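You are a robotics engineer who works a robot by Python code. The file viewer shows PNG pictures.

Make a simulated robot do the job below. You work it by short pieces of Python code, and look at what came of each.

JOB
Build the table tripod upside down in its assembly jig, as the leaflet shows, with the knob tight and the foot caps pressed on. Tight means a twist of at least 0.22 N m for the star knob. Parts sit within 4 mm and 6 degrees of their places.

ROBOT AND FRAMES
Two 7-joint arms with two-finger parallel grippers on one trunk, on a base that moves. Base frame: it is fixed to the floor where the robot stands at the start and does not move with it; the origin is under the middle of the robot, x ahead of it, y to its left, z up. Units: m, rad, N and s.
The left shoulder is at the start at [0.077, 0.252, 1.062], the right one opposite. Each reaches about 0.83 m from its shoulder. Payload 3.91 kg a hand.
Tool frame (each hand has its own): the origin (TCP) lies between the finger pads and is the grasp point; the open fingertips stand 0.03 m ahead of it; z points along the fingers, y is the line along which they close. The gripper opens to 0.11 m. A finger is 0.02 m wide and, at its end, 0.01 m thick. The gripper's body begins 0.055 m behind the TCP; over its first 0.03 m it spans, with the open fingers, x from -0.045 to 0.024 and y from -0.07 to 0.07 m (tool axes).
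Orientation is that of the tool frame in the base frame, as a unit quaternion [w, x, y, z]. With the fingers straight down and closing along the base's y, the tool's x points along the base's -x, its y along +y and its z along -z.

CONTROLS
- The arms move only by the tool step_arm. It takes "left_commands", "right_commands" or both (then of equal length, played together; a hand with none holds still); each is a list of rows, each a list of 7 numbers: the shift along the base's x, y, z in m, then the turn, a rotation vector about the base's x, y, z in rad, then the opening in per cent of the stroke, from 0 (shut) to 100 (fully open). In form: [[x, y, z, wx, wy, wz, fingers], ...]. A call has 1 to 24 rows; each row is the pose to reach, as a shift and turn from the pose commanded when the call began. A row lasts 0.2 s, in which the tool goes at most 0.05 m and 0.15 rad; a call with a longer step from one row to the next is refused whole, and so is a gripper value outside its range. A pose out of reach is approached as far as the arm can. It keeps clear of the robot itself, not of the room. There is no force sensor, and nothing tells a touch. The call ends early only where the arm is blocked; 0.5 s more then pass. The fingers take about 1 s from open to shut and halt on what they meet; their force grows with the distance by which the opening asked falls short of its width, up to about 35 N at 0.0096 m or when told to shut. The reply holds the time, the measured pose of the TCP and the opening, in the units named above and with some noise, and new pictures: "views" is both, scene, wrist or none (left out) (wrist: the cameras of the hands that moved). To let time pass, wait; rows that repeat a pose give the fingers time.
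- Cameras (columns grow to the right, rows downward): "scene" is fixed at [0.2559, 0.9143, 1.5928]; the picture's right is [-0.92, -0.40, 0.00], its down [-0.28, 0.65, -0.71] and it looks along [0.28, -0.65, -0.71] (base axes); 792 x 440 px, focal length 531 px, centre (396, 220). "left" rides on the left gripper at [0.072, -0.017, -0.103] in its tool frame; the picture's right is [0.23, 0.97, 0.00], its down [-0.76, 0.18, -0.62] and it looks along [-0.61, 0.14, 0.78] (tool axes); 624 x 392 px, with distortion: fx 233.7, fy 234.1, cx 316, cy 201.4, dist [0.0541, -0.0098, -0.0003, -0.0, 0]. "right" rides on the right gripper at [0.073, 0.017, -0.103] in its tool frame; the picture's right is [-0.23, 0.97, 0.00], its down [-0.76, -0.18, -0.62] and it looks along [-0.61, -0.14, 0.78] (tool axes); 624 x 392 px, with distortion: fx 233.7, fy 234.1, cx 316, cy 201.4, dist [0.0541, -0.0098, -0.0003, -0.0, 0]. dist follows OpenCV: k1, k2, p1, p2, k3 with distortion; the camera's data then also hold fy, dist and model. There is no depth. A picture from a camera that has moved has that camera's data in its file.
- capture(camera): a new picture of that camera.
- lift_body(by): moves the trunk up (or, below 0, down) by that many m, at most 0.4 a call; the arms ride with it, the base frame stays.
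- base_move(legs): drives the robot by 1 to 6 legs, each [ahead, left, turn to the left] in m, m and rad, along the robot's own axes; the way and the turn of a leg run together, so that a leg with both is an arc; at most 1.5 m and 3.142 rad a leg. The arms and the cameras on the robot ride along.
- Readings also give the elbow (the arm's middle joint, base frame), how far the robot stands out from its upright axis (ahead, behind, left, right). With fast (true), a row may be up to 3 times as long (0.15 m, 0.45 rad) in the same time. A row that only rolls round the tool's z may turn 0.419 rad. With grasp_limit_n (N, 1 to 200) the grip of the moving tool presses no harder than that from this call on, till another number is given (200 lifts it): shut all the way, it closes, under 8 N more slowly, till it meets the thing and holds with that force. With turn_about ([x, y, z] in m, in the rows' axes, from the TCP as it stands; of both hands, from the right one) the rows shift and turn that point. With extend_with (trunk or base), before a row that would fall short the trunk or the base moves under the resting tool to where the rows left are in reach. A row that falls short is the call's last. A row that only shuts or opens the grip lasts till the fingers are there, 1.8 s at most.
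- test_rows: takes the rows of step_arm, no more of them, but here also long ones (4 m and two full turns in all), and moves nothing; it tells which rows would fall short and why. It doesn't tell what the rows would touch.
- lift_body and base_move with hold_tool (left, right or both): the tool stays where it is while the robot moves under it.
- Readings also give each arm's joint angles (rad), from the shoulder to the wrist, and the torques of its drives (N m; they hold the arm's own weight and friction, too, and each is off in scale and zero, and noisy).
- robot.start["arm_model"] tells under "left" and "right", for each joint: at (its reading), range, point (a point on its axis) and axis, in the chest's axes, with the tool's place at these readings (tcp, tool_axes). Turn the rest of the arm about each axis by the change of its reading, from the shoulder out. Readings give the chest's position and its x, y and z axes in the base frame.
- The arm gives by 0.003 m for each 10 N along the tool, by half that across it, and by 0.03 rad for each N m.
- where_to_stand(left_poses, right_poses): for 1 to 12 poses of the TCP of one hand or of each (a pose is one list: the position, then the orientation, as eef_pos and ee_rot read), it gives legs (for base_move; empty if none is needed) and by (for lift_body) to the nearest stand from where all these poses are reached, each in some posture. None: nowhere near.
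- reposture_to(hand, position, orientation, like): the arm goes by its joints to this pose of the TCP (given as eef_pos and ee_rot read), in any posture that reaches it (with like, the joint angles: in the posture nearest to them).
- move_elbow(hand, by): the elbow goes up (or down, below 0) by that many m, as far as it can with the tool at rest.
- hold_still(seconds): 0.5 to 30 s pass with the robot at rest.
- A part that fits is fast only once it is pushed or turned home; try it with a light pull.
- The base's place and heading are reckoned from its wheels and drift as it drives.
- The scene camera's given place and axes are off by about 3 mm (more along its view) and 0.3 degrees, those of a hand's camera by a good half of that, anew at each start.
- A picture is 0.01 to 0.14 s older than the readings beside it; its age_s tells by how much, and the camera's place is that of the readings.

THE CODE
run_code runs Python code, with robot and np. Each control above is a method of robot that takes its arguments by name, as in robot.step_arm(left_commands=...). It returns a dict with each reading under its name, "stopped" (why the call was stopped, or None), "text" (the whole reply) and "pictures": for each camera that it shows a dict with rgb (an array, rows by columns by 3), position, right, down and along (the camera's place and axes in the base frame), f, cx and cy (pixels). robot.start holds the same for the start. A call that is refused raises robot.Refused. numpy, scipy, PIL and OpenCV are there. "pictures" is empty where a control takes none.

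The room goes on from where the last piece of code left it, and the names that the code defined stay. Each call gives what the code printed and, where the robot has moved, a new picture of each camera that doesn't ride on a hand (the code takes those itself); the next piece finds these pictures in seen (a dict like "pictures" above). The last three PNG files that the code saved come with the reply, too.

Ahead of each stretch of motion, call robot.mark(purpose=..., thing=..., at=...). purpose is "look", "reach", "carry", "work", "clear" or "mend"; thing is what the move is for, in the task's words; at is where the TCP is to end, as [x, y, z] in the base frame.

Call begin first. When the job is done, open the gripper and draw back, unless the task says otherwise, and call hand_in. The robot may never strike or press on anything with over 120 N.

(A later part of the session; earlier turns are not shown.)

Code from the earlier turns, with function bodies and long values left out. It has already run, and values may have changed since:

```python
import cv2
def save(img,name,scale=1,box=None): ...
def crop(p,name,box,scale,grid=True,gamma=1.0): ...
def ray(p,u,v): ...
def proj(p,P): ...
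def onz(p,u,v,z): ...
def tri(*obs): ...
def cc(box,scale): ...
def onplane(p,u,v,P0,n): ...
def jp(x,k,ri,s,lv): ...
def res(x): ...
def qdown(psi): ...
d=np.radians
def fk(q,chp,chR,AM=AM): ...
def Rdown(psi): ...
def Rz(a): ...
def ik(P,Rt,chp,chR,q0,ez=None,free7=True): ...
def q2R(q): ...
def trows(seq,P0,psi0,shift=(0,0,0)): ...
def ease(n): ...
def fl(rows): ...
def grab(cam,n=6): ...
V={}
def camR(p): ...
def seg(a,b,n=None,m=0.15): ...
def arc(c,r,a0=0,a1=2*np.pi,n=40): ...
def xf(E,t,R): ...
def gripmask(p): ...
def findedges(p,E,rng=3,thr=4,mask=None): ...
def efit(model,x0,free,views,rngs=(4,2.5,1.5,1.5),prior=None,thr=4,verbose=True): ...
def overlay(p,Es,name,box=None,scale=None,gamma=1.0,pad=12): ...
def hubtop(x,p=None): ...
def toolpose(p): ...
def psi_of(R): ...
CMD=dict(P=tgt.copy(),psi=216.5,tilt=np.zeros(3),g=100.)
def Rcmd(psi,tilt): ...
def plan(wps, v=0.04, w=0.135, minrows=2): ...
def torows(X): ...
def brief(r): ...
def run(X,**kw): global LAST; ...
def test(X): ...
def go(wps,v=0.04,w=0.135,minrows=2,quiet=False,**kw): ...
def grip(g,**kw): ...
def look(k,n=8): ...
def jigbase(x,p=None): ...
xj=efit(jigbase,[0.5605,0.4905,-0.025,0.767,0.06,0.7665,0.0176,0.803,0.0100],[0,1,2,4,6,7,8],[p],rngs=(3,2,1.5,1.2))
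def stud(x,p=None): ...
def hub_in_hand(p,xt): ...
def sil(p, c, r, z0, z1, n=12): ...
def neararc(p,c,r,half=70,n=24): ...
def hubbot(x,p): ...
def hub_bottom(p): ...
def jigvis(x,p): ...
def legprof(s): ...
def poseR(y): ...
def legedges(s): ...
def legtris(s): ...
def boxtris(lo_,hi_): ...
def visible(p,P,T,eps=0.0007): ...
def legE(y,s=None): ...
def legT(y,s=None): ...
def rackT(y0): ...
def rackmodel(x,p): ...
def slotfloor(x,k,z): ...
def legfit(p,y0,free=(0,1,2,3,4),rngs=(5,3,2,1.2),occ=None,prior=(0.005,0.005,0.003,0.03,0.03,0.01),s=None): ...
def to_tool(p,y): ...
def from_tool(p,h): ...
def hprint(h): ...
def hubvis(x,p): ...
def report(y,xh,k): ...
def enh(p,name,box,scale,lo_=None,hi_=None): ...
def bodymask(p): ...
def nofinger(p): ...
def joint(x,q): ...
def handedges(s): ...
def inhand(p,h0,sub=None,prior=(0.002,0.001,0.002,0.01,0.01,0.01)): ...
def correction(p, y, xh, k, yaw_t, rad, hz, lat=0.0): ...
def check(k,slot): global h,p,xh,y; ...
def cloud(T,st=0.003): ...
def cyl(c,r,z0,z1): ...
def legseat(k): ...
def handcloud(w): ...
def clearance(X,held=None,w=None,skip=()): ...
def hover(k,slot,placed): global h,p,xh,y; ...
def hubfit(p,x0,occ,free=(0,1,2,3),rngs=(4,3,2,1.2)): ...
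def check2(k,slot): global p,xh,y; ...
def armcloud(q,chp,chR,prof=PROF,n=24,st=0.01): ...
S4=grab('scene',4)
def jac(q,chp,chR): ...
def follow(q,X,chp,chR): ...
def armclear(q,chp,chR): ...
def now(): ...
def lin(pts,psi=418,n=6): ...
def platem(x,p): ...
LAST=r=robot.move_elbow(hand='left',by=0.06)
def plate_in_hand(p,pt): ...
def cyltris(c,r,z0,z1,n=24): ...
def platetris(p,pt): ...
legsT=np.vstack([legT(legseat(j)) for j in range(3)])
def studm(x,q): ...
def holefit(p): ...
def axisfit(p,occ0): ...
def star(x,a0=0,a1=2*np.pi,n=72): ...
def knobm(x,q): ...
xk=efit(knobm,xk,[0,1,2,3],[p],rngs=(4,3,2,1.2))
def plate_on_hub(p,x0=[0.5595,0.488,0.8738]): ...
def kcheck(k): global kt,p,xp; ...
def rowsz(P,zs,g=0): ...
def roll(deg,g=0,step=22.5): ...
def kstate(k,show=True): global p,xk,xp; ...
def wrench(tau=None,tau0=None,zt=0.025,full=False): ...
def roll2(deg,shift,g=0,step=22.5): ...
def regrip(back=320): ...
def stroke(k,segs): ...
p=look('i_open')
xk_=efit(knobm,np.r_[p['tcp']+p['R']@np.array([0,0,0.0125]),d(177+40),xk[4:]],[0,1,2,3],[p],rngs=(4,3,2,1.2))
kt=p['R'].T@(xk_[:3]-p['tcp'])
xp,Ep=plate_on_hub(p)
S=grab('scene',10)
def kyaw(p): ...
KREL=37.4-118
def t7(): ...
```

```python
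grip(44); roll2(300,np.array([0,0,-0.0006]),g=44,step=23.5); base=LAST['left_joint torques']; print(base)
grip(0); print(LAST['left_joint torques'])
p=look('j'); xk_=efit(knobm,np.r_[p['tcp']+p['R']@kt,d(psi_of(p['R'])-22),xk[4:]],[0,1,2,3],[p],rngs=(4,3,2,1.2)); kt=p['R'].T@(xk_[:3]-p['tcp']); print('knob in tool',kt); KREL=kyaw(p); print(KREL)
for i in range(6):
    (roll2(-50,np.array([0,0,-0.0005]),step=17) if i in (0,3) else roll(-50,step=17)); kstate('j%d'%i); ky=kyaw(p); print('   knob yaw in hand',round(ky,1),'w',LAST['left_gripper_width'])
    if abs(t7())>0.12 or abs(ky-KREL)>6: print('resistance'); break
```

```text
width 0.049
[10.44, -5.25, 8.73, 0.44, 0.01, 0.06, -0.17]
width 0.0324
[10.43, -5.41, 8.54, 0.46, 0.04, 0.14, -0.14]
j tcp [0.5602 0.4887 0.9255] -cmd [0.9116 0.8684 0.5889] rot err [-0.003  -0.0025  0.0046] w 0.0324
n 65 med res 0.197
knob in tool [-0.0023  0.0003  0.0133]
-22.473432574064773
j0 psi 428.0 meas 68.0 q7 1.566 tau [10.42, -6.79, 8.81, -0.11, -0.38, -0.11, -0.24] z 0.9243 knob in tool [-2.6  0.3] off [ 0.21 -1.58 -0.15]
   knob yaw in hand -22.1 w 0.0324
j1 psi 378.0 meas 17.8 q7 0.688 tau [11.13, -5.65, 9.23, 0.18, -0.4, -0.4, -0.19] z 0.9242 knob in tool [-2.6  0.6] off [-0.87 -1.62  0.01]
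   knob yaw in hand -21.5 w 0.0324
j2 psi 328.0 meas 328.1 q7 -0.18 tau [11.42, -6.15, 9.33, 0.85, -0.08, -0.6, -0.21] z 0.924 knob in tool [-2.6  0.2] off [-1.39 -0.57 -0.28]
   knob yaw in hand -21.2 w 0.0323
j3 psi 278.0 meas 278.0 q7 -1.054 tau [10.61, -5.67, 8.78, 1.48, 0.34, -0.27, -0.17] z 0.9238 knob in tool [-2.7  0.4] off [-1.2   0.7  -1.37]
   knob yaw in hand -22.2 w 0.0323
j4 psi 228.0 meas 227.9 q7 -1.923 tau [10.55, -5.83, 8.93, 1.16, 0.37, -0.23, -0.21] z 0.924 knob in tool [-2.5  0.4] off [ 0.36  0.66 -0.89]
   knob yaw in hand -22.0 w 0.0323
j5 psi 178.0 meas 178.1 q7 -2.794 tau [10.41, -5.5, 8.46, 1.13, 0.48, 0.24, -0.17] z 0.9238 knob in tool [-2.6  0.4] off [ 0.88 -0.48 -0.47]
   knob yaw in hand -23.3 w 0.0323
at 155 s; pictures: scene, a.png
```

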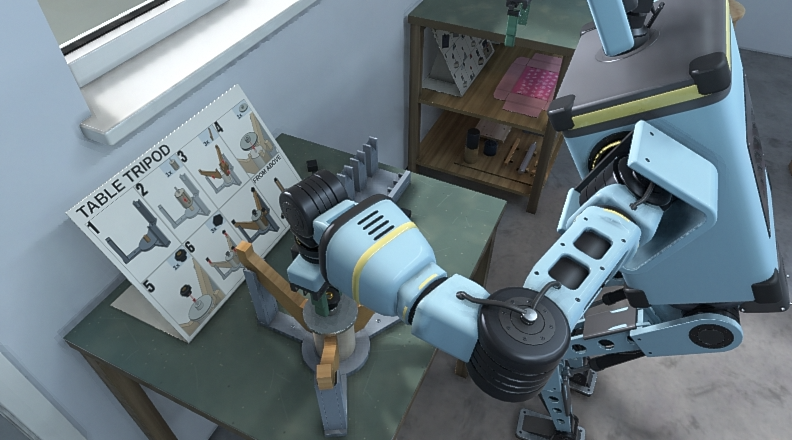

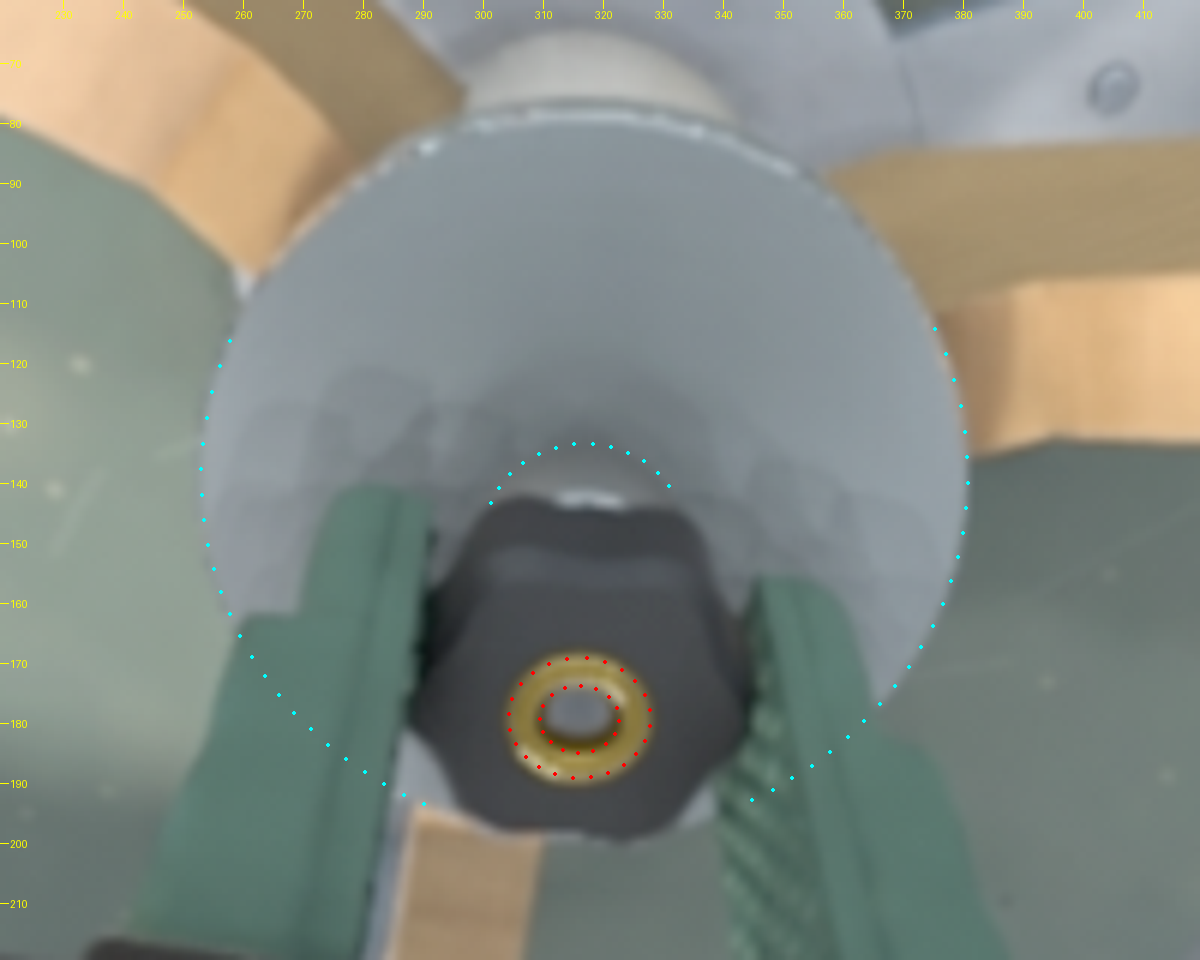

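```python
def next_stroke(k,segs=(60,60,60,60,60)):
    global p,kt,KREL,xk_
    grip(44); roll2(sum(segs) if CMD['psi']<200 else 0,np.array([0,0,0.]),g=44,step=23.5); print(LAST['left_joint torques'])
    grip(0); print(LAST['left_joint torques'])
    p=look(k); xk_=efit(knobm,np.r_[p['tcp']+p['R']@kt,d(psi_of(p['R'])-22),xk[4:]],[0,1,2,3],[p],rngs=(4,3,2,1.2)); kt=p['R'].T@(xk_[:3]-p['tcp']); print('knob in tool',kt); KREL=kyaw(p); print(KREL)
    for i,dg in enumerate(segs):
        (roll2(-dg,np.array([0,0,-0.0005]),step=18) if i in (0,3) else roll(-dg,step=20)); kstate(k+'%d'%i); ky=kyaw(p); print('   knob yaw in hand',round(ky,1),'w',LAST['left_gripper_width'])
        if abs(t7())>0.12 or abs(ky-KREL)>6: print('resistance'); return True
next_stroke('k')
```

```text
width 0.0487
[10.46, -6.27, 8.2, 0.31, 0.03, 0.09, -0.19]
width 0.0325
[11.29, -5.21, 8.39, 0.74, -0.03, 0.05, -0.1]
k tcp [0.5588 0.489  0.9252] -cmd [-0.5481  1.2301  1.2666] rot err [ 0.001  -0.0025  0.0035] w 0.0325
n 65 med res 0.19
knob in tool [-0.0024  0.0003  0.0139]
-22.897630037364337
k0 psi 418.0 meas 58.0 q7 1.393 tau [9.29, -4.85, 7.8, 1.15, 0.08, 0.03, -0.23] z 0.9245 knob in tool [-2.9  0.3] off [-0.63 -1.77 -1.3 ]
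   knob yaw in hand -22.8 w 0.0325
k1 psi 358.0 meas 357.9 q7 0.34 tau [10.65, -5.21, 8.93, 0.03, -0.22, -0.38, -0.22] z 0.9233 knob in tool [-2.8  0.6] off [-1.43 -0.96 -0.94]
   knob yaw in hand -24.4 w 0.0325
k2 psi 298.0 meas 298.0 q7 -0.705 tau [10.64, -6.03, 8.91, 0.66, 0.07, -0.64, -0.25] z 0.9231 knob in tool [-2.9  0.4] off [-1.45  0.71 -1.76]
   knob yaw in hand -23.6 w 0.0325
k3 psi 238.0 meas 238.7 q7 -1.735 tau [10.39, -4.96, 8.68, 0.99, -0.02, -0.06, -0.62] z 0.9229 knob in tool [-3.1  0.4] off [-0.21  1.49 -2.84]
   knob yaw in hand -22.4 w 0.0327
resistance
at 165 s; pictures: scene, a.png
```

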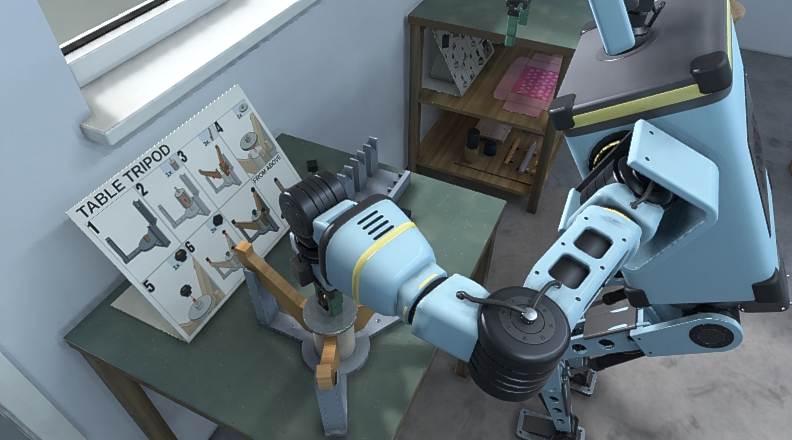

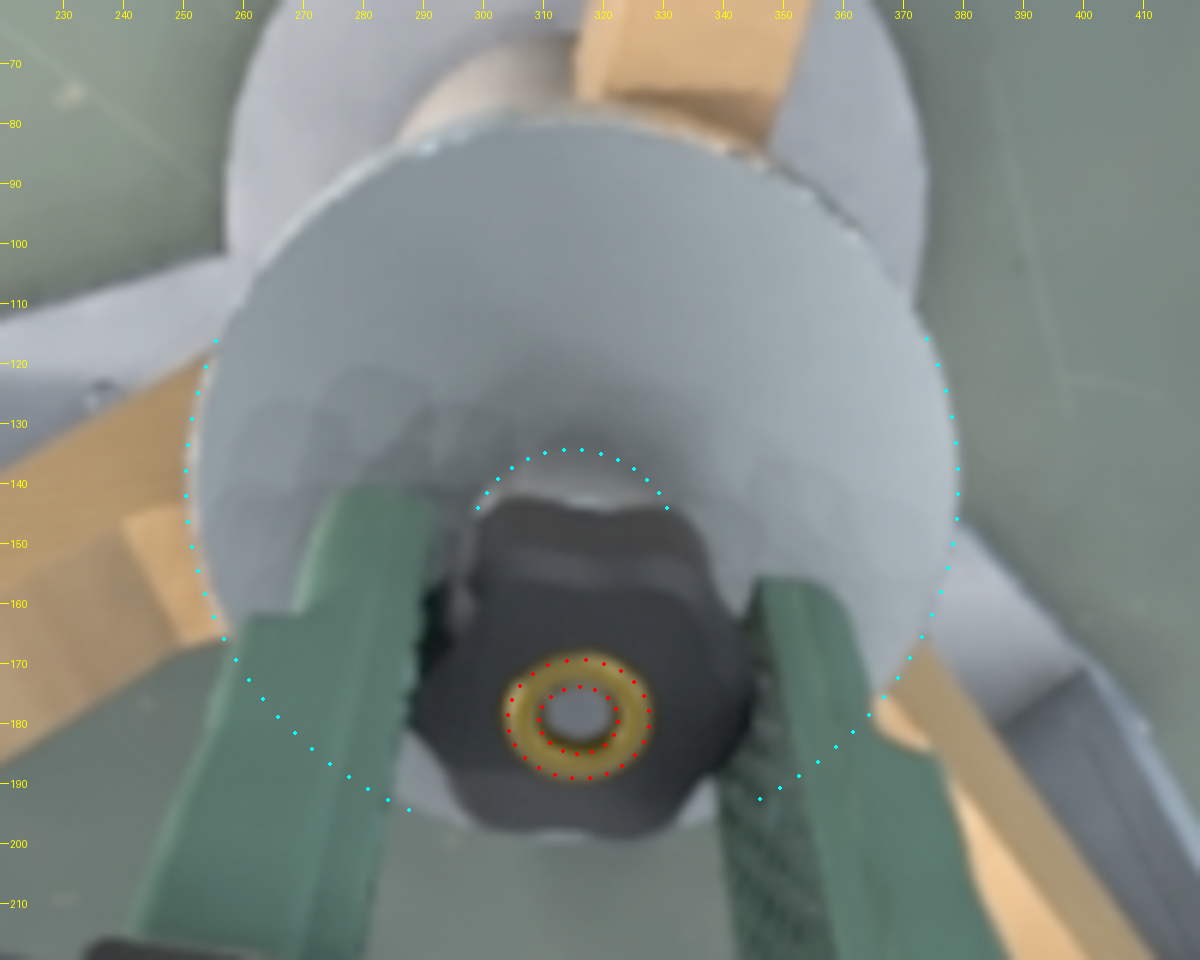

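```python
ts=[]
for i in range(2):
    LAST=robot.hold_still(seconds=0.5); ts.append(LAST['left_joint torques'][6]); print(LAST['left_joint torques'],psi_of(q2R(LAST['left_ee_rot'])),LAST['left_gripper_width'])
```

```text
[10.58, -5.43, 8.59, 0.72, -0.09, 0.02, -0.49] 238.56563000069298 0.0327
[10.84, -5.06, 8.5, 0.65, -0.09, 0.02, -0.45] 238.56546150676093 0.0327
at 166 s; pictures: scene
```

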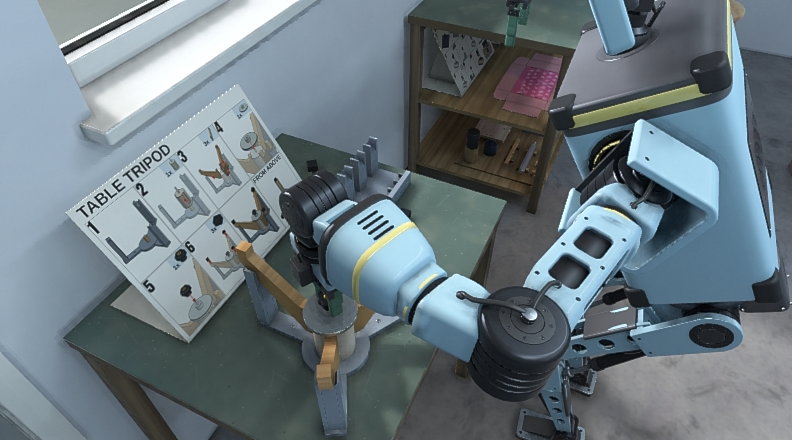

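```python
run(np.array([np.r_[CMD['P'],CMD['psi']-dg,0,0,0,0] for dg in (0,3,6)]),grasp_limit_n=24); kstate('k4'); print(kyaw(p),LAST['left_gripper_width'])
S=grab('scene',10); crop(S,'b.png',(225,220,445,420),5)
```

```text
k4 psi 232.0 meas 233.1 q7 -1.833 tau [10.68, -6.07, 8.69, 1.43, 0.34, -0.18, -0.71] z 0.9229 knob in tool [-3.2  0.4] off [ 1.8   2.66 -0.91]
-22.29669654713274 0.0325
at 167 s; pictures: scene, a.png, b.png
```

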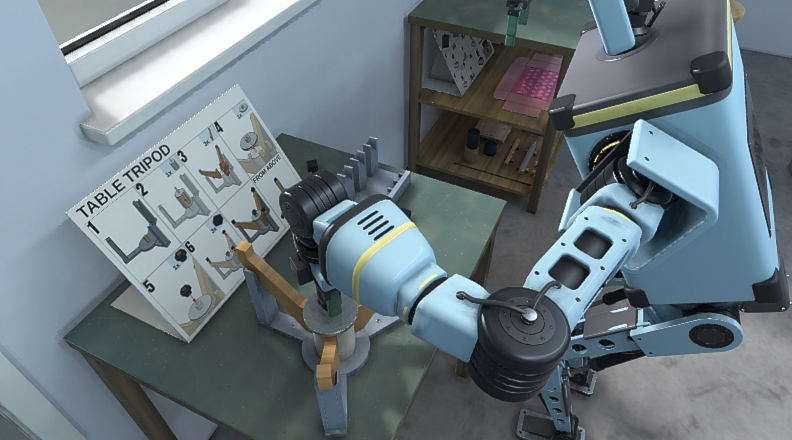

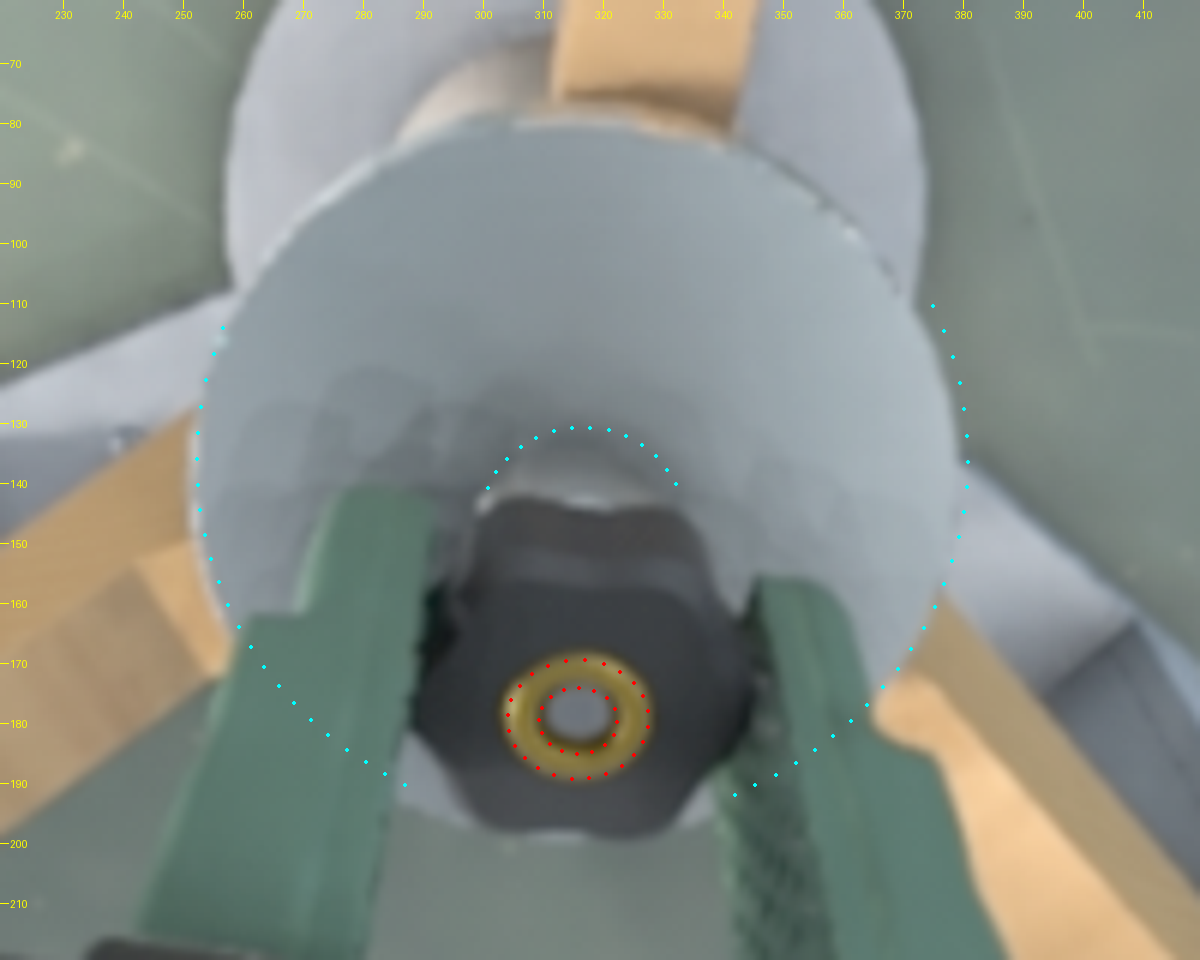

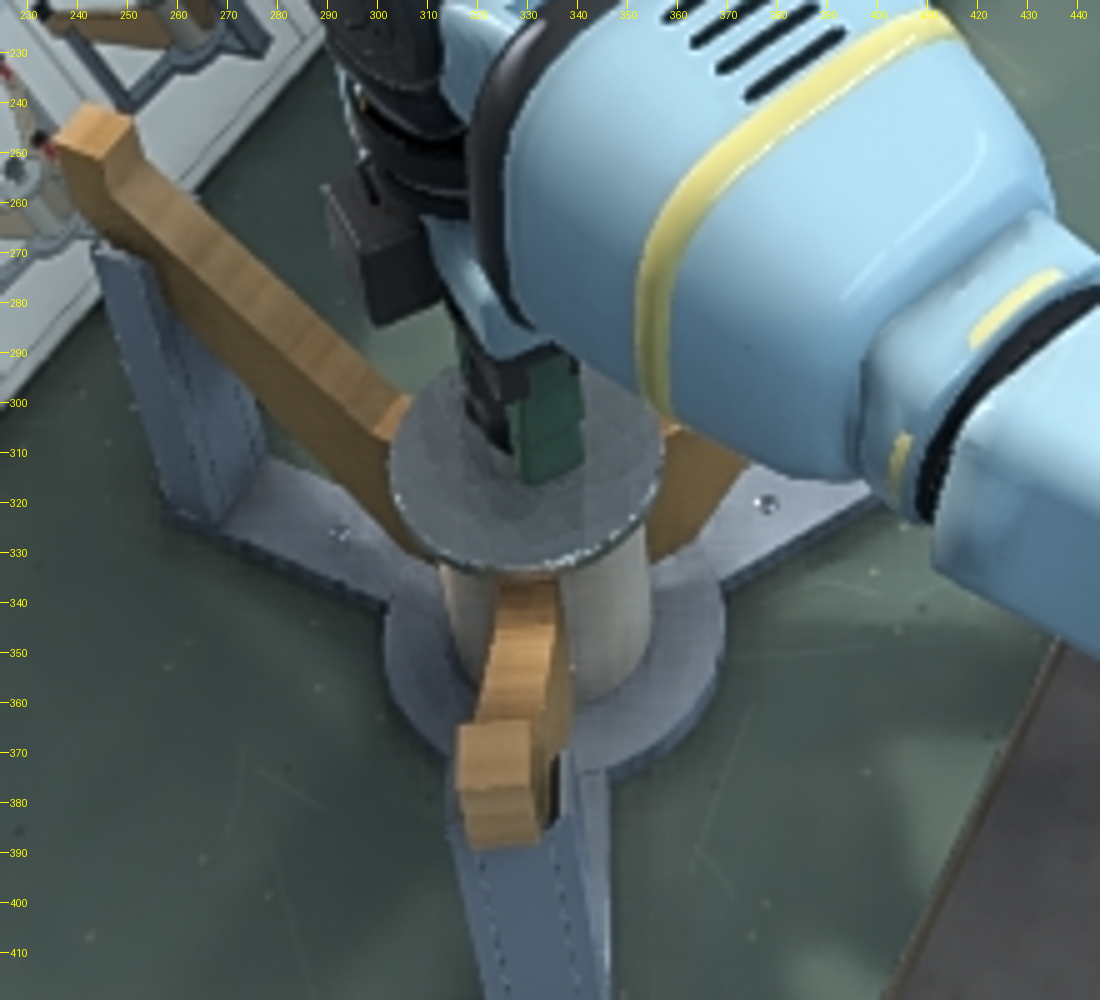

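```python
def legs_in(p,ks=(0,1,2),extra=None):
    c=p['tcp']; occ=np.vstack([cyltris([0.5597,0.4882],0.047,0.863,0.875),cyltris([0.5597,0.4882],0.036,0.77,0.865),cyltris([0.5597,0.4882],0.02,0.875,0.912)]); Es=[]; out=[]
    E=jigbase(xj)[:-24]; sel=visible(p,E[:,:3],np.vstack([occ,legsT])); x2=efit(lambda x,q:jigbase(x)[:-24][sel],xj,[0,1,2],[p],rngs=(4,3,2,1.2),verbose=False); print('jig',x2[:2],np.degrees(x2[2]).round(2)); Es.append(jigbase(x2)[:-24][sel])
    for k in ks:
        try: y_,E=legfit(p,legseat(k),free=(0,1,2,3,5),occ=occ,rngs=(4,3,1.5,1.2),prior=(0.003,0.003,0.001,0.02,0.01,0.01))
        except Exception as e: print(k,e); continue
        a=x2[2]+k*2*np.pi/3; f=lambda v:(Rz(a).T@(y_[:3]+poseR(y_)@np.array(v)-np.r_[x2[:2],0])*1000).round(1)
        print(k,'lug',f([0,0,0]),'notch',f([0.028,0,-0.0135]),'foot',f([0.127,0,0.082]),'yaw',np.degrees((y_[3]-a+np.pi)%(2*np.pi)-np.pi).round(2),'roll',np.degrees(y_[5]).round(2)); Es.append(E); out.append(y_)
    return Es,out
for k in ('k1','k2','k3','k4'):
    print(k); Es,_=legs_in(V[k])
overlay(V['k4'],Es,'a.png',box=(60,0,560,260))
```

```text
k1
jig [0.5579 0.4889] -2.47
n 47 med res 0.077
0 lug [ 29.6  -1.7 870.7] notch [ 57.6  -1.6 857.2] foot [156.6  -1.5 952.7] yaw 0.16 roll 0.12
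n 89 med res 0.12
1 lug [ 27.6  -3.3 873.1] notch [ 55.5  -2.7 859.6] foot [154.5  -0.8 955.1] yaw 1.12 roll 0.04
n 22 med res 0.068
2 lug [ 28.3   1.  872.1] notch [ 56.3   0.5 858.6] foot [155.3   0.5 954.1] yaw -0.7 roll -0.76
k2
jig [0.5592 0.4915] -2.7
n 65 med res 0.09
0 lug [ 28.9  -1.9 871.9] notch [ 56.9  -1.6 858.4] foot [155.9   0.2 953.9] yaw 0.75 roll -0.33
n 11 med res 0.032
1 lug [ 26.1  -1.6 872.2] notch [ 54.1  -1.3 858.7] foot [153.1   0.2 954.2] yaw 0.71 roll -0.15
n 38 med res 0.311
2 lug [ 28.3  -1.5 875.3] notch [ 56.3  -0.2 861.8] foot [155.1   5.8 957.3] yaw 2.99 roll -0.49
k3
jig [0.5596 0.4901] -2.46
n 83 med res 0.105
0 lug [ 28.   -3.6 875.5] notch [ 56.  -3. 862.] foot [154.9  -1.2 957.5] yaw 1.11 roll 0.06
n 18 med res 0.052
1 lug [ 27.   -1.6 872.3] notch [ 55.   -1.3 858.8] foot [154.    0.  954.3] yaw 0.68 roll -0.12
n 33 med res 0.163
2 lug [ 28.9   3.8 871.6] notch [ 56.9   1.9 858.1] foot [156.    2.1 953.5] yaw -2.57 roll -2.76
k4
jig [0.561  0.4898] -2.67
n 57 med res 0.073
0 lug [ 28.3  -3.  872.9] notch [ 56.3  -2.5 859.4] foot [155.2  -0.6 954.9] yaw 1.08 roll -0.0
n 40 med res 0.043
1 lug [ 27.6  -1.1 872.2] notch [ 55.6  -0.7 858.7] foot [154.6   0.6 954.2] yaw 0.75 roll 0.02
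n 37 med res 0.083
2 lug [ 29.8   0.8 879. ] notch [ 57.8   0.4 865.5] foot [156.8   1.4 961. ] yaw -0.38 roll -0.99
at 167 s; pictures: a.png
```

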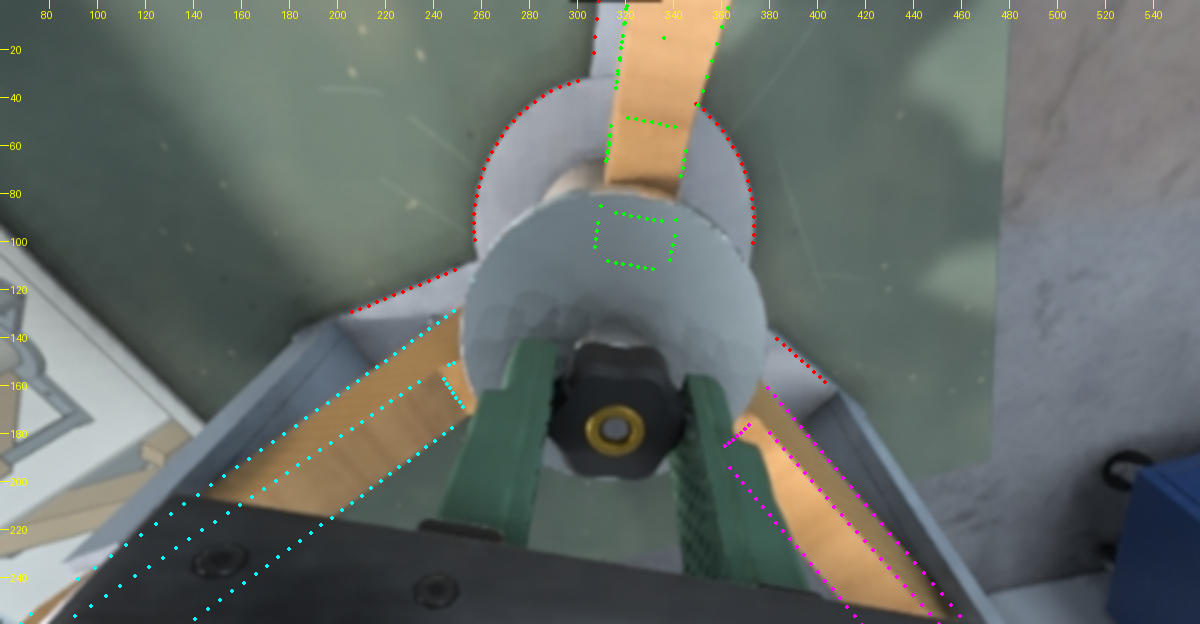

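```python
SA=grab('scene',16)
SC=np.array([0.5588,0.4898]); SY=d(-1.85)
def scene_leg(S,k,occ,x0=(0,0,0,0)):
    a=SY+k*2*np.pi/3
    def Y(x): return np.r_[SC+Rz(a)[:2,:2]@np.array([0.029+x[0],x[1]]),0.8715,a+x[2],0,x[3]]
    E=legE(Y(x0)); sel=visible(S,E[:,:3],np.vstack([legT(Y(x0)),occ]),eps=0.002)
    x=efit(lambda x,q:legE(Y(x))[sel],x0,[0,1,2,3],[S],rngs=(1.5,1.2,1,1),prior=[0.002,0.005,0.05,0.005],verbose=False)
    print('leg',k,'radial %.2f lateral root %.2f foot %.2f yaw %.2f roll %.2f'%(x[0]*1e3,x[1]*1e3,(x[1]+0.127*x[2]-0.082*x[3])*1e3,np.degrees(x[2]),np.degrees(x[3]))); return legE(Y(x))[sel]
postT=np.vstack([boxtris([0.133,s*0.014-0.004,0.77],[0.154,s*0.014+0.004,0.919])@Rz(SY+k*2*np.pi/3).T+np.r_[SC,0] for k in range(3) for s in (1,-1)])
occS=np.vstack([cyltris(SC,0.047,0.862,0.876),cyltris(SC,0.0365,0.77,0.865),postT])
for nm,S_ in (('before',S4),('now',SA)):
    print(nm); Es=[scene_leg(S_,k,occS) for k in (0,1)]
    overlay(S_,Es,'a.png' if nm=='before' else 'b.png',box=(295,295,365,395),scale=10)
```

```text
before
leg 0 radial -0.61 lateral root -0.12 foot -1.57 yaw -0.92 roll -0.41
leg 1 radial -2.05 lateral root -0.56 foot -0.99 yaw -0.13 roll 0.10
now
leg 0 radial 0.14 lateral root -1.33 foot -1.94 yaw -0.32 roll -0.07
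leg 1 radial -1.97 lateral root -1.97 foot -0.85 yaw 0.53 roll 0.04
at 167 s; pictures: a.png, b.png
```

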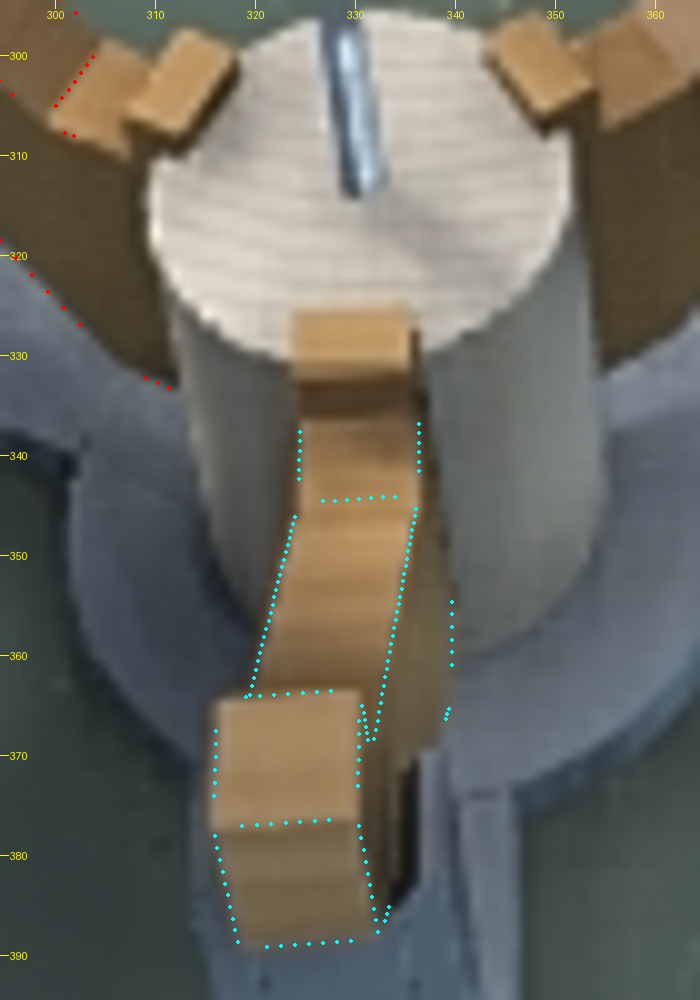

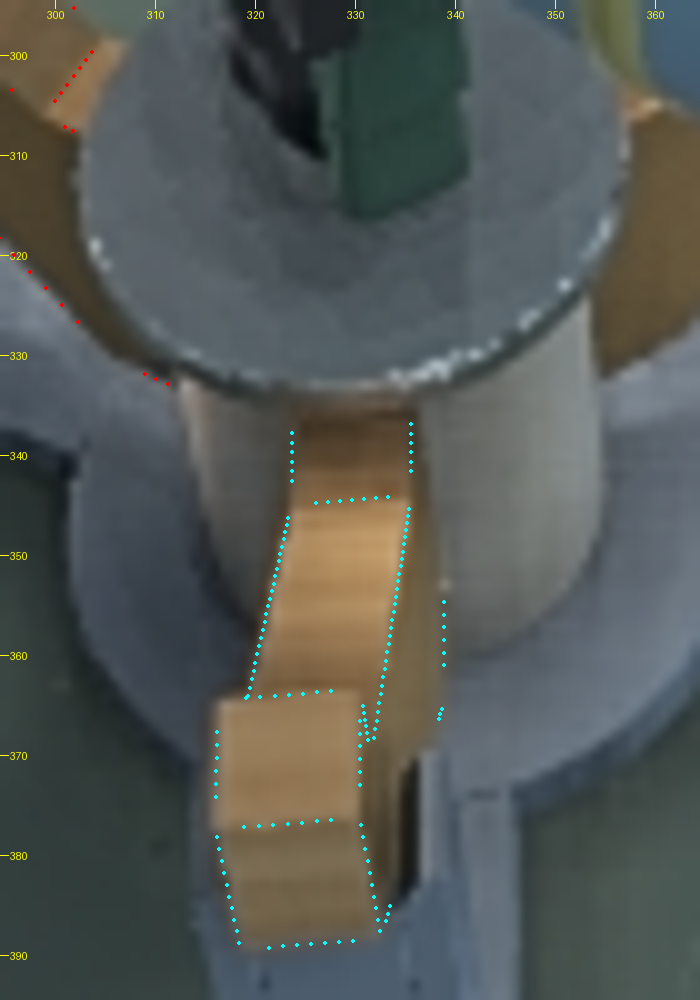

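```python
import io,contextlib
def legs_quiet(k,ks):
    buf=io.StringIO()
    with contextlib.redirect_stdout(buf): legs_in(V[k],ks)
    print(k,[l for l in buf.getvalue().split('\n') if 'lug' in l])
for k in ('e8','e9','g0','h0','i0','j0','k0'): legs_quiet(k,(0,1))
for k in ('g3','h2','i5','j5'): legs_quiet(k,(1,2))
for k in ('g2','i4','j4','k3','k4'): legs_quiet(k,(0,1))
```

```text
e8 ['0 lug [ 29.6  -4.4 871.7] notch [ 57.5  -5.  858.2] foot [156.5  -6.9 953.7] yaw -1.21 roll -0.12', '1 lug [ 24.5  -0.9 872.3] notch [ 52.5  -1.  858.8] foot [151.5  -2.5 954.3] yaw -0.46 roll 0.42']
e9 ['0 lug [ 28.9  -0.6 871.8] notch [ 56.9  -0.8 858.3] foot [155.9  -1.7 953.8] yaw -0.47 roll 0.03', '1 lug [ 28.2  -1.8 872.8] notch [ 56.2  -1.5 859.3] foot [155.2  -1.5 954.8] yaw 0.45 roll 0.47']
g0 ['0 lug [ 29.6   0.4 871.9] notch [ 57.6  -0.1 858.4] foot [156.6  -1.6 953.9] yaw -0.92 roll -0.02', '1 lug [ 28.6  -2.  872.3] notch [ 56.6  -1.7 858.8] foot [155.6  -1.7 954.3] yaw 0.44 roll 0.44']
h0 ['0 lug [ 29.3  -0.9 871.8] notch [ 57.3  -1.1 858.3] foot [156.3  -2.1 953.8] yaw -0.5 roll 0.07', '1 lug [ 28.5  -2.1 872.6] notch [ 56.5  -1.8 859.1] foot [155.5  -0.8 954.6] yaw 0.62 roll 0.06']
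i0 ['0 lug [ 29.4  -0.2 872.3] notch [ 57.4  -0.6 858.8] foot [156.4  -1.3 954.3] yaw -0.61 roll -0.21', '1 lug [ 28.2  -2.5 872.4] notch [ 56.2  -2.1 858.9] foot [155.2  -1.5 954.4] yaw 0.62 roll 0.28']
j0 ['0 lug [ 29.5  -0.4 873.1] notch [ 57.5  -0.7 859.6] foot [156.5  -1.2 955.1] yaw -0.45 roll -0.14', '1 lug [ 28.4  -2.8 872.9] notch [ 56.4  -2.2 859.4] foot [155.4  -0.7 954.9] yaw 1.09 roll 0.22']
k0 ['0 lug [ 29.4  -1.  872.2] notch [ 57.4  -1.2 858.7] foot [156.4  -1.8 954.2] yaw -0.36 roll -0.04', '1 lug [ 28.5  -3.  872.9] notch [ 56.5  -2.4 859.4] foot [155.5  -1.2 954.9] yaw 0.96 roll 0.22']
g3 ['1 lug [ 28.9  -0.5 872.7] notch [ 56.9  -0.6 859.2] foot [155.9  -0.4 954.7] yaw -0.17 roll -0.35', '2 lug [ 29.5  -0.9 871.9] notch [ 57.5  -0.5 858.4] foot [156.5   1.2 953.9] yaw 0.84 roll -0.17']
h2 ['1 lug [ 28.4  -0.5 873.4] notch [ 56.4  -0.6 859.9] foot [155.4  -0.3 955.4] yaw -0.01 roll -0.19', '2 lug [ 29.2  -0.7 872.3] notch [ 57.2  -0.4 858.8] foot [156.2   1.1 954.3] yaw 0.64 roll -0.25']
i5 ['1 lug [ 28.6  -1.1 872.2] notch [ 56.6  -1.  858.7] foot [155.6  -0.3 954.2] yaw 0.22 roll -0.18', '2 lug [ 28.6  -1.  870.8] notch [ 56.6  -0.9 857.3] foot [155.6   0.1 952.8] yaw 0.38 roll -0.21']
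j5 ['1 lug [ 28.6  -0.9 873. ] notch [ 56.6  -1.  859.5] foot [155.6   0.1 955. ] yaw 0.18 roll -0.47', '2 lug [ 29.9  -1.4 872.3] notch [ 57.9  -1.2 858.8] foot [156.9  -0.4 954.3] yaw 0.52 roll 0.09']
g2 ['0 lug [ 28.2  -3.6 874.4] notch [ 56.2  -2.8 860.9] foot [155.2  -1.5 956.4] yaw 1.33 roll 0.64', '1 lug [ 28.2   1.1 872.2] notch [ 56.2   1.1 858.7] foot [155.2   1.2 954.2] yaw 0.06 roll 0.0']
i4 ['0 lug [ 29.9  -0.7 872. ] notch [ 57.9  -1.  858.5] foot [156.9  -0.2 954. ] yaw -0.21 roll -0.71', '1 lug [ 24.5  -0.3 873.8] notch [ 52.5  -0.1 860.3] foot [151.5   1.  955.8] yaw 0.43 roll -0.25']
j4 ['0 lug [ 29.2  -1.6 872.2] notch [ 57.2  -1.5 858.7] foot [156.2  -0.1 954.2] yaw 0.31 roll -0.52', '1 lug [ 26.3  -0.7 871.5] notch [ 54.3  -0.6 858. ] foot [153.3   0.6 953.5] yaw 0.42 roll -0.26']
k3 ['0 lug [ 28.   -3.6 875.5] notch [ 56.  -3. 862.] foot [154.9  -1.2 957.5] yaw 1.11 roll 0.06', '1 lug [ 27.   -1.6 872.3] notch [ 55.   -1.3 858.8] foot [154.    0.  954.3] yaw 0.68 roll -0.12']
k4 ['0 lug [ 28.3  -3.  872.9] notch [ 56.3  -2.5 859.4] foot [155.2  -0.6 954.9] yaw 1.08 roll -0.0', '1 lug [ 27.6  -1.1 872.2] notch [ 55.6  -0.7 858.7] foot [154.6   0.6 954.2] yaw 0.75 roll 0.02']
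at 167 s; pictures: none, as the robot has not moved
```

```python
robot.mark(purpose='mend',thing='hub that turned along with the star knob',at=[float(v) for v in CMD['P']])
run(np.array([np.r_[CMD['P'],CMD['psi']+dg,0,0,0,0] for dg in (1.1,2.2)])); kstate('k5',show=False); print(kyaw(p),LAST['left_gripper_width'])
SB=grab('scene',16); Es=[scene_leg(SB,k,occS) for k in (0,1)]; legs_quiet('k5',(0,1))
```

```text
k5 psi 234.2 meas 233.8 q7 -1.822 tau [10.49, -4.73, 8.67, 0.77, 0.14, -0.05, -0.01] z 0.9229 knob in tool [-3.1  0.4] off [ 0.06  1.61 -2.28]
-22.73729467552971 0.0325
leg 0 radial 0.21 lateral root -1.29 foot -1.96 yaw -0.35 roll -0.07
leg 1 radial -1.95 lateral root -2.02 foot -0.78 yaw 0.59 roll 0.05
k5 ['0 lug [ 27.8  -3.3 873.6] notch [ 55.8  -2.7 860.1] foot [154.8  -0.5 955.6] yaw 1.3 roll 0.06', '1 lug [ 27.4  -1.1 872.3] notch [ 55.4  -0.7 858.8] foot [154.4   0.6 954.3] yaw 0.74 roll -0.05']
at 168 s; pictures: scene
```

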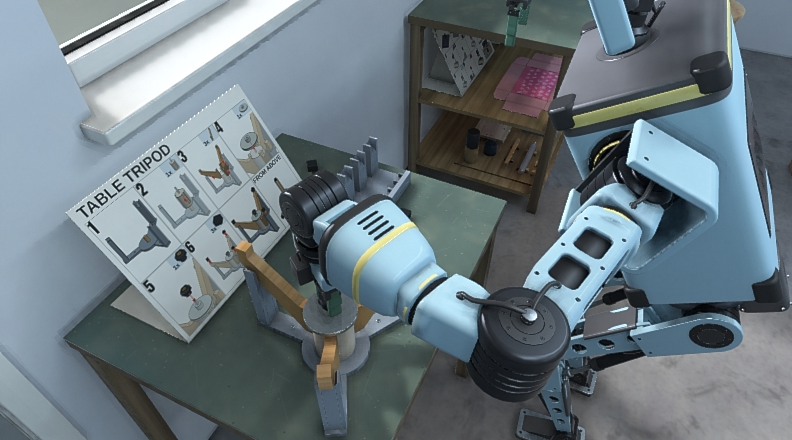

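```python
run(np.array([np.r_[CMD['P'],CMD['psi']+0.55,0,0,0,0]])); kstate('k6',show=False); print(kyaw(p),LAST['left_gripper_width'])
SB=grab('scene',16); Es=[scene_leg(SB,k,occS) for k in (0,1)]; legs_quiet('k6',(0,1))
def shift_between(p1,p2,box):
    a=p1['f32'].mean(-1)[box[1]:box[3],box[0]:box[2]].astype(np.float32); b=p2['f32'].mean(-1)[box[1]:box[3],box[0]:box[2]].astype(np.float32)
    M=np.eye(2,3,dtype=np.float32); cc_,M=cv2.findTransformECC(a,b,M,cv2.MOTION_EUCLIDEAN,(3,200,1e-7),None,1); return np.degrees(np.arctan2(M[1,0],M[0,0])).round(3),M[:,2].round(2)
for k1,k2 in (('k4','k5'),('k5','k6')):
    print(k1,k2,'knob',shift_between(V[k1],V[k2],(293,140,342,202)),'leg',shift_between(V[k1],V[k2],(300,40,360,78)),'table',shift_between(V[k1],V[k2],(200,20,256,100)))
```

```text
k6 psi 234.8 meas 234.7 q7 -1.805 tau [10.44, -5.84, 8.73, 1.24, 0.31, -0.2, -0.03] z 0.9229 knob in tool [-3.2  0.4] off [ 0.04  1.61 -2.32]
-24.31911368258082 0.0323
leg 0 radial 0.12 lateral root -1.22 foot -1.95 yaw -0.38 roll -0.08
leg 1 radial -1.97 lateral root -2.00 foot -0.65 yaw 0.64 roll 0.05
k6 ['0 lug [ 27.9  -3.6 874.1] notch [ 55.9  -3.  860.6] foot [154.8  -1.2 956.1] yaw 1.25 roll 0.25', '1 lug [ 27.3  -1.2 872.3] notch [ 55.3  -0.8 858.8] foot [154.3   0.3 954.3] yaw 0.69 roll 0.02']
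k4 k5 knob (np.float32(0.301), array([ 0.21, -0.15], dtype=float32)) leg (np.float32(0.884), array([ 0.94, -0.21], dtype=float32)) table (np.float32(0.128), array([ 0.66, -1.03], dtype=float32))
k5 k6 knob (np.float32(0.349), array([0.06, 0.01], dtype=float32)) leg (np.float32(1.684), array([ 1.6 , -0.23], dtype=float32)) table (np.float32(-0.168), array([ 1.06, -1.23], dtype=float32))
at 168 s; pictures: scene
```

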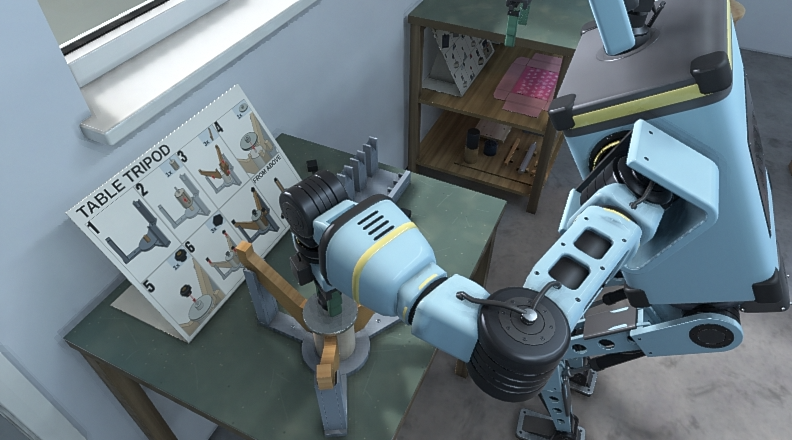

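```python
run(np.array([np.r_[CMD['P'],CMD['psi']+dg,0,0,0,0] for dg in (1.1,2.2)])); kstate('k7',show=False); print(LAST['left_gripper_width'],shift_between(V['k6'],V['k7'],(293,140,342,202)))
SB=grab('scene',16); Es=[scene_leg(SB,k,occS) for k in (0,1)]; legs_quiet('k7',(0,1))
a=np.hstack([V[k]['f32'][40:100,270:360] for k in ('k4','k7')]); a=np.clip((a-110)/(240-110),0,1)*255; save(np.uint8(a),'a.png',8)
```

```text
k7 psi 236.9 meas 237.0 q7 -1.768 tau [9.81, -5.7, 8.2, 1.27, 0.44, -0.48, -0.14] z 0.923 knob in tool [-2.9  0.4] off [-0.04  1.38 -2.65]
0.0317 (np.float32(1.511), array([ 0.98, -0.98], dtype=float32))
leg 0 radial 0.15 lateral root -1.23 foot -1.98 yaw -0.37 roll -0.06
leg 1 radial -2.09 lateral root -2.00 foot -0.58 yaw 0.70 roll 0.10
k7 ['0 lug [ 27.8  -3.5 874.6] notch [ 55.8  -2.9 861.1] foot [154.7  -0.9 956.6] yaw 1.25 roll 0.1', '1 lug [ 27.5  -1.5 872.3] notch [ 55.5  -1.1 858.8] foot [154.5   0.6 954.3] yaw 0.89 roll -0.09']
at 169 s; pictures: scene, a.png
```

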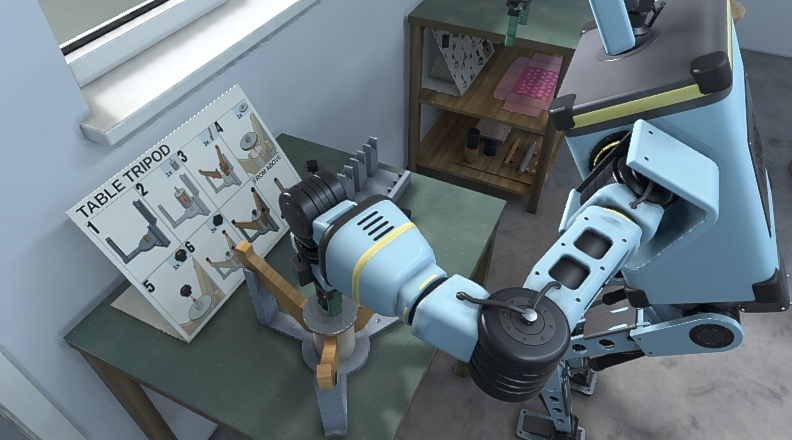

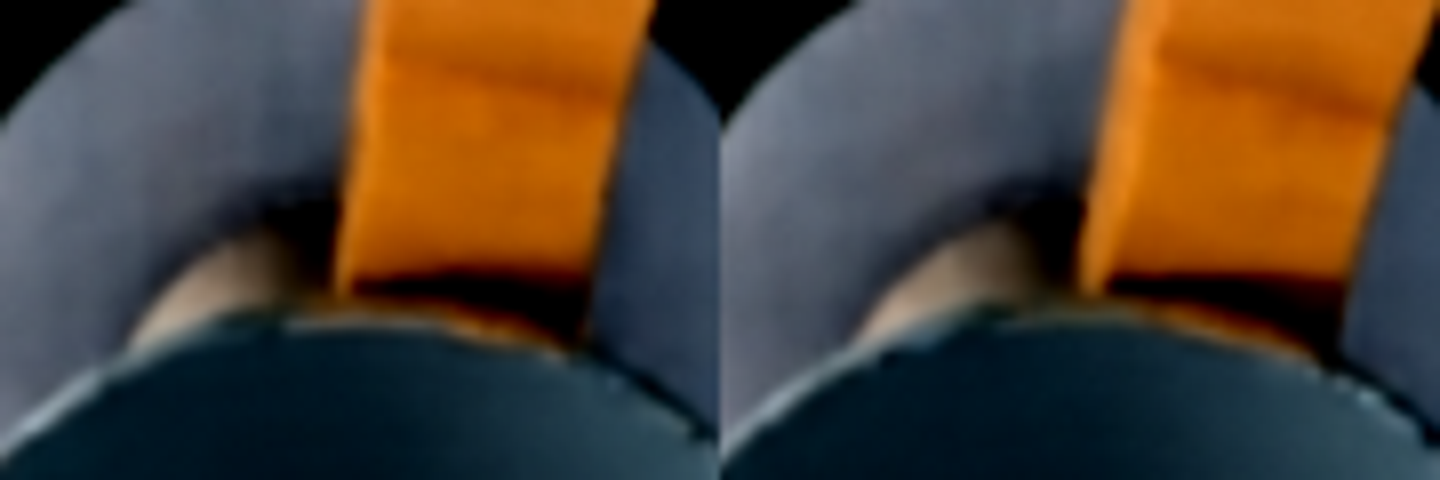

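```python
prev='k7'
for k in ('k8','k9'):
    run(np.array([np.r_[CMD['P'],CMD['psi']+1.1,0,0,0,0]])); kstate(k,show=False); print(LAST['left_gripper_width'],shift_between(V[prev],V[k],(293,140,342,202))); prev=k
    SB=grab('scene',16); Es=[scene_leg(SB,j,occS) for j in (0,1)]
    if LAST['left_joint torques'][6]>0.05: break
```

```text
k8 psi 238.0 meas 237.9 q7 -1.751 tau [10.4, -5.65, 9.02, 1.35, 0.39, -0.39, -0.08] z 0.9231 knob in tool [-2.9  0.4] off [ 0.03  1.47 -2.54]
0.0316 (np.float32(0.248), array([ 0.09, -0.06], dtype=float32))
leg 0 radial 0.11 lateral root -1.21 foot -1.98 yaw -0.39 roll -0.06
leg 1 radial -2.12 lateral root -1.85 foot -0.64 yaw 0.59 roll 0.06
k9 psi 239.1 meas 239.1 q7 -1.731 tau [10.55, -6.08, 8.88, 1.3, 0.31, -0.3, -0.1] z 0.9231 knob in tool [-3.   0.4] off [-0.13  1.47 -2.5 ]
0.0312 (np.float32(0.401), array([ 0.14, -0.03], dtype=float32))
leg 0 radial 0.13 lateral root -1.22 foot -2.00 yaw -0.40 roll -0.07
leg 1 radial -2.10 lateral root -2.05 foot -0.65 yaw 0.77 roll 0.21
at 170 s; pictures: scene
```

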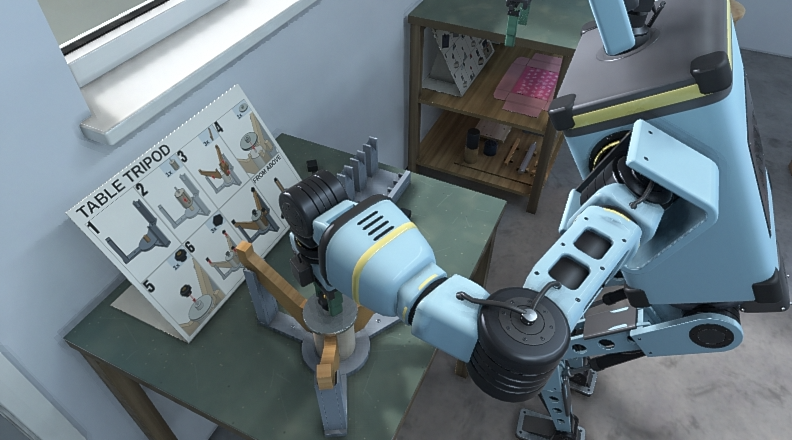

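```python
for k in ('k10','k11','k12'):
    run(np.array([np.r_[CMD['P'],CMD['psi']+1.0,0,0,0,0]])); kstate(k,show=False); print(LAST['left_gripper_width'],shift_between(V[prev],V[k],(297,145,338,200))); prev=k
    SB=grab('scene',16); Es=[scene_leg(SB,j,occS) for j in (0,1)]
    if LAST['left_joint torques'][6]>0.06: break
```

```text
k10 psi 240.1 meas 240.4 q7 -1.707 tau [10.84, -5.87, 8.86, 1.26, 0.35, -0.3, -0.13] z 0.9231 knob in tool [-3.2  0.4] off [-0.22  1.48 -2.69]
0.0308 (np.float32(0.433), array([0.14, 0.05], dtype=float32))
leg 0 radial 0.11 lateral root -1.23 foot -1.98 yaw -0.37 roll -0.05
leg 1 radial -2.11 lateral root -2.00 foot -0.65 yaw 0.72 roll 0.17
k11 psi 241.1 meas 240.8 q7 -1.698 tau [10.67, -5.89, 9.0, 1.11, 0.38, -0.35, 0.09] z 0.9231 knob in tool [-3.2  0.4] off [-0.2   1.45 -2.62]
0.0308 (np.float32(0.109), array([ 0.05, -0.06], dtype=float32))
leg 0 radial 0.11 lateral root -1.28 foot -1.95 yaw -0.32 roll -0.03
leg 1 radial -2.17 lateral root -1.93 foot -0.56 yaw 0.70 roll 0.13
at 172 s; pictures: scene
```

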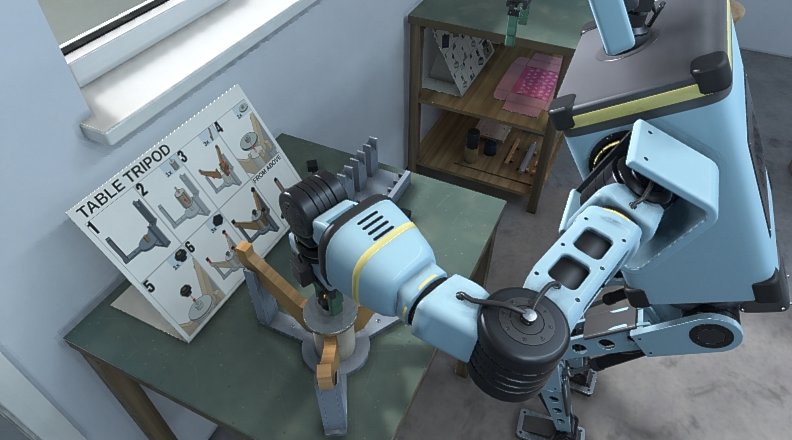

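```python
def scene_roots():
    buf=io.StringIO(); SB=grab('scene',12)
    with contextlib.redirect_stdout(buf): [scene_leg(SB,j,occS) for j in (0,1)]
    L_=buf.getvalue().strip().split('\n'); print('   ',L_); return np.mean([float(l.split('root')[1].split()[0]) for l in L_])
for i,dg in enumerate((1.5,1.5)):
    k='m%d'%i; run(np.array([np.r_[CMD['P'],CMD['psi']+dg,0,0,0,0]])); kstate(k,show=False); print(LAST['left_gripper_width'],shift_between(V[prev],V[k],(297,145,338,200))); prev=k
    if scene_roots()>-1.0: break
```

```text
m0 psi 242.6 meas 241.6 q7 -1.682 tau [10.93, -5.82, 9.15, 0.24, 0.04, -0.73, 0.18] z 0.9231 knob in tool [-3.2  0.4] off [-0.2   1.42 -2.75]
0.0308 (np.float32(0.117), array([0.09, 0.01], dtype=float32))
    ['leg 0 radial 0.10 lateral root -1.18 foot -1.92 yaw -0.37 roll -0.06', 'leg 1 radial -2.24 lateral root -1.91 foot -0.34 yaw 0.90 roll 0.29']
m1 psi 244.1 meas 243.2 q7 -1.656 tau [10.4, -5.68, 9.1, 0.89, 0.49, -0.49, 0.27] z 0.923 knob in tool [-3.1  0.4] off [-0.18  1.6  -2.63]
0.0307 (np.float32(0.15), array([ 0.13, -0.18], dtype=float32))
    ['leg 0 radial -0.03 lateral root -1.03 foot -1.21 yaw -0.11 roll -0.04', 'leg 1 radial -2.21 lateral root -1.54 foot 0.78 yaw 1.10 roll 0.08']
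at 172 s; pictures: scene
```

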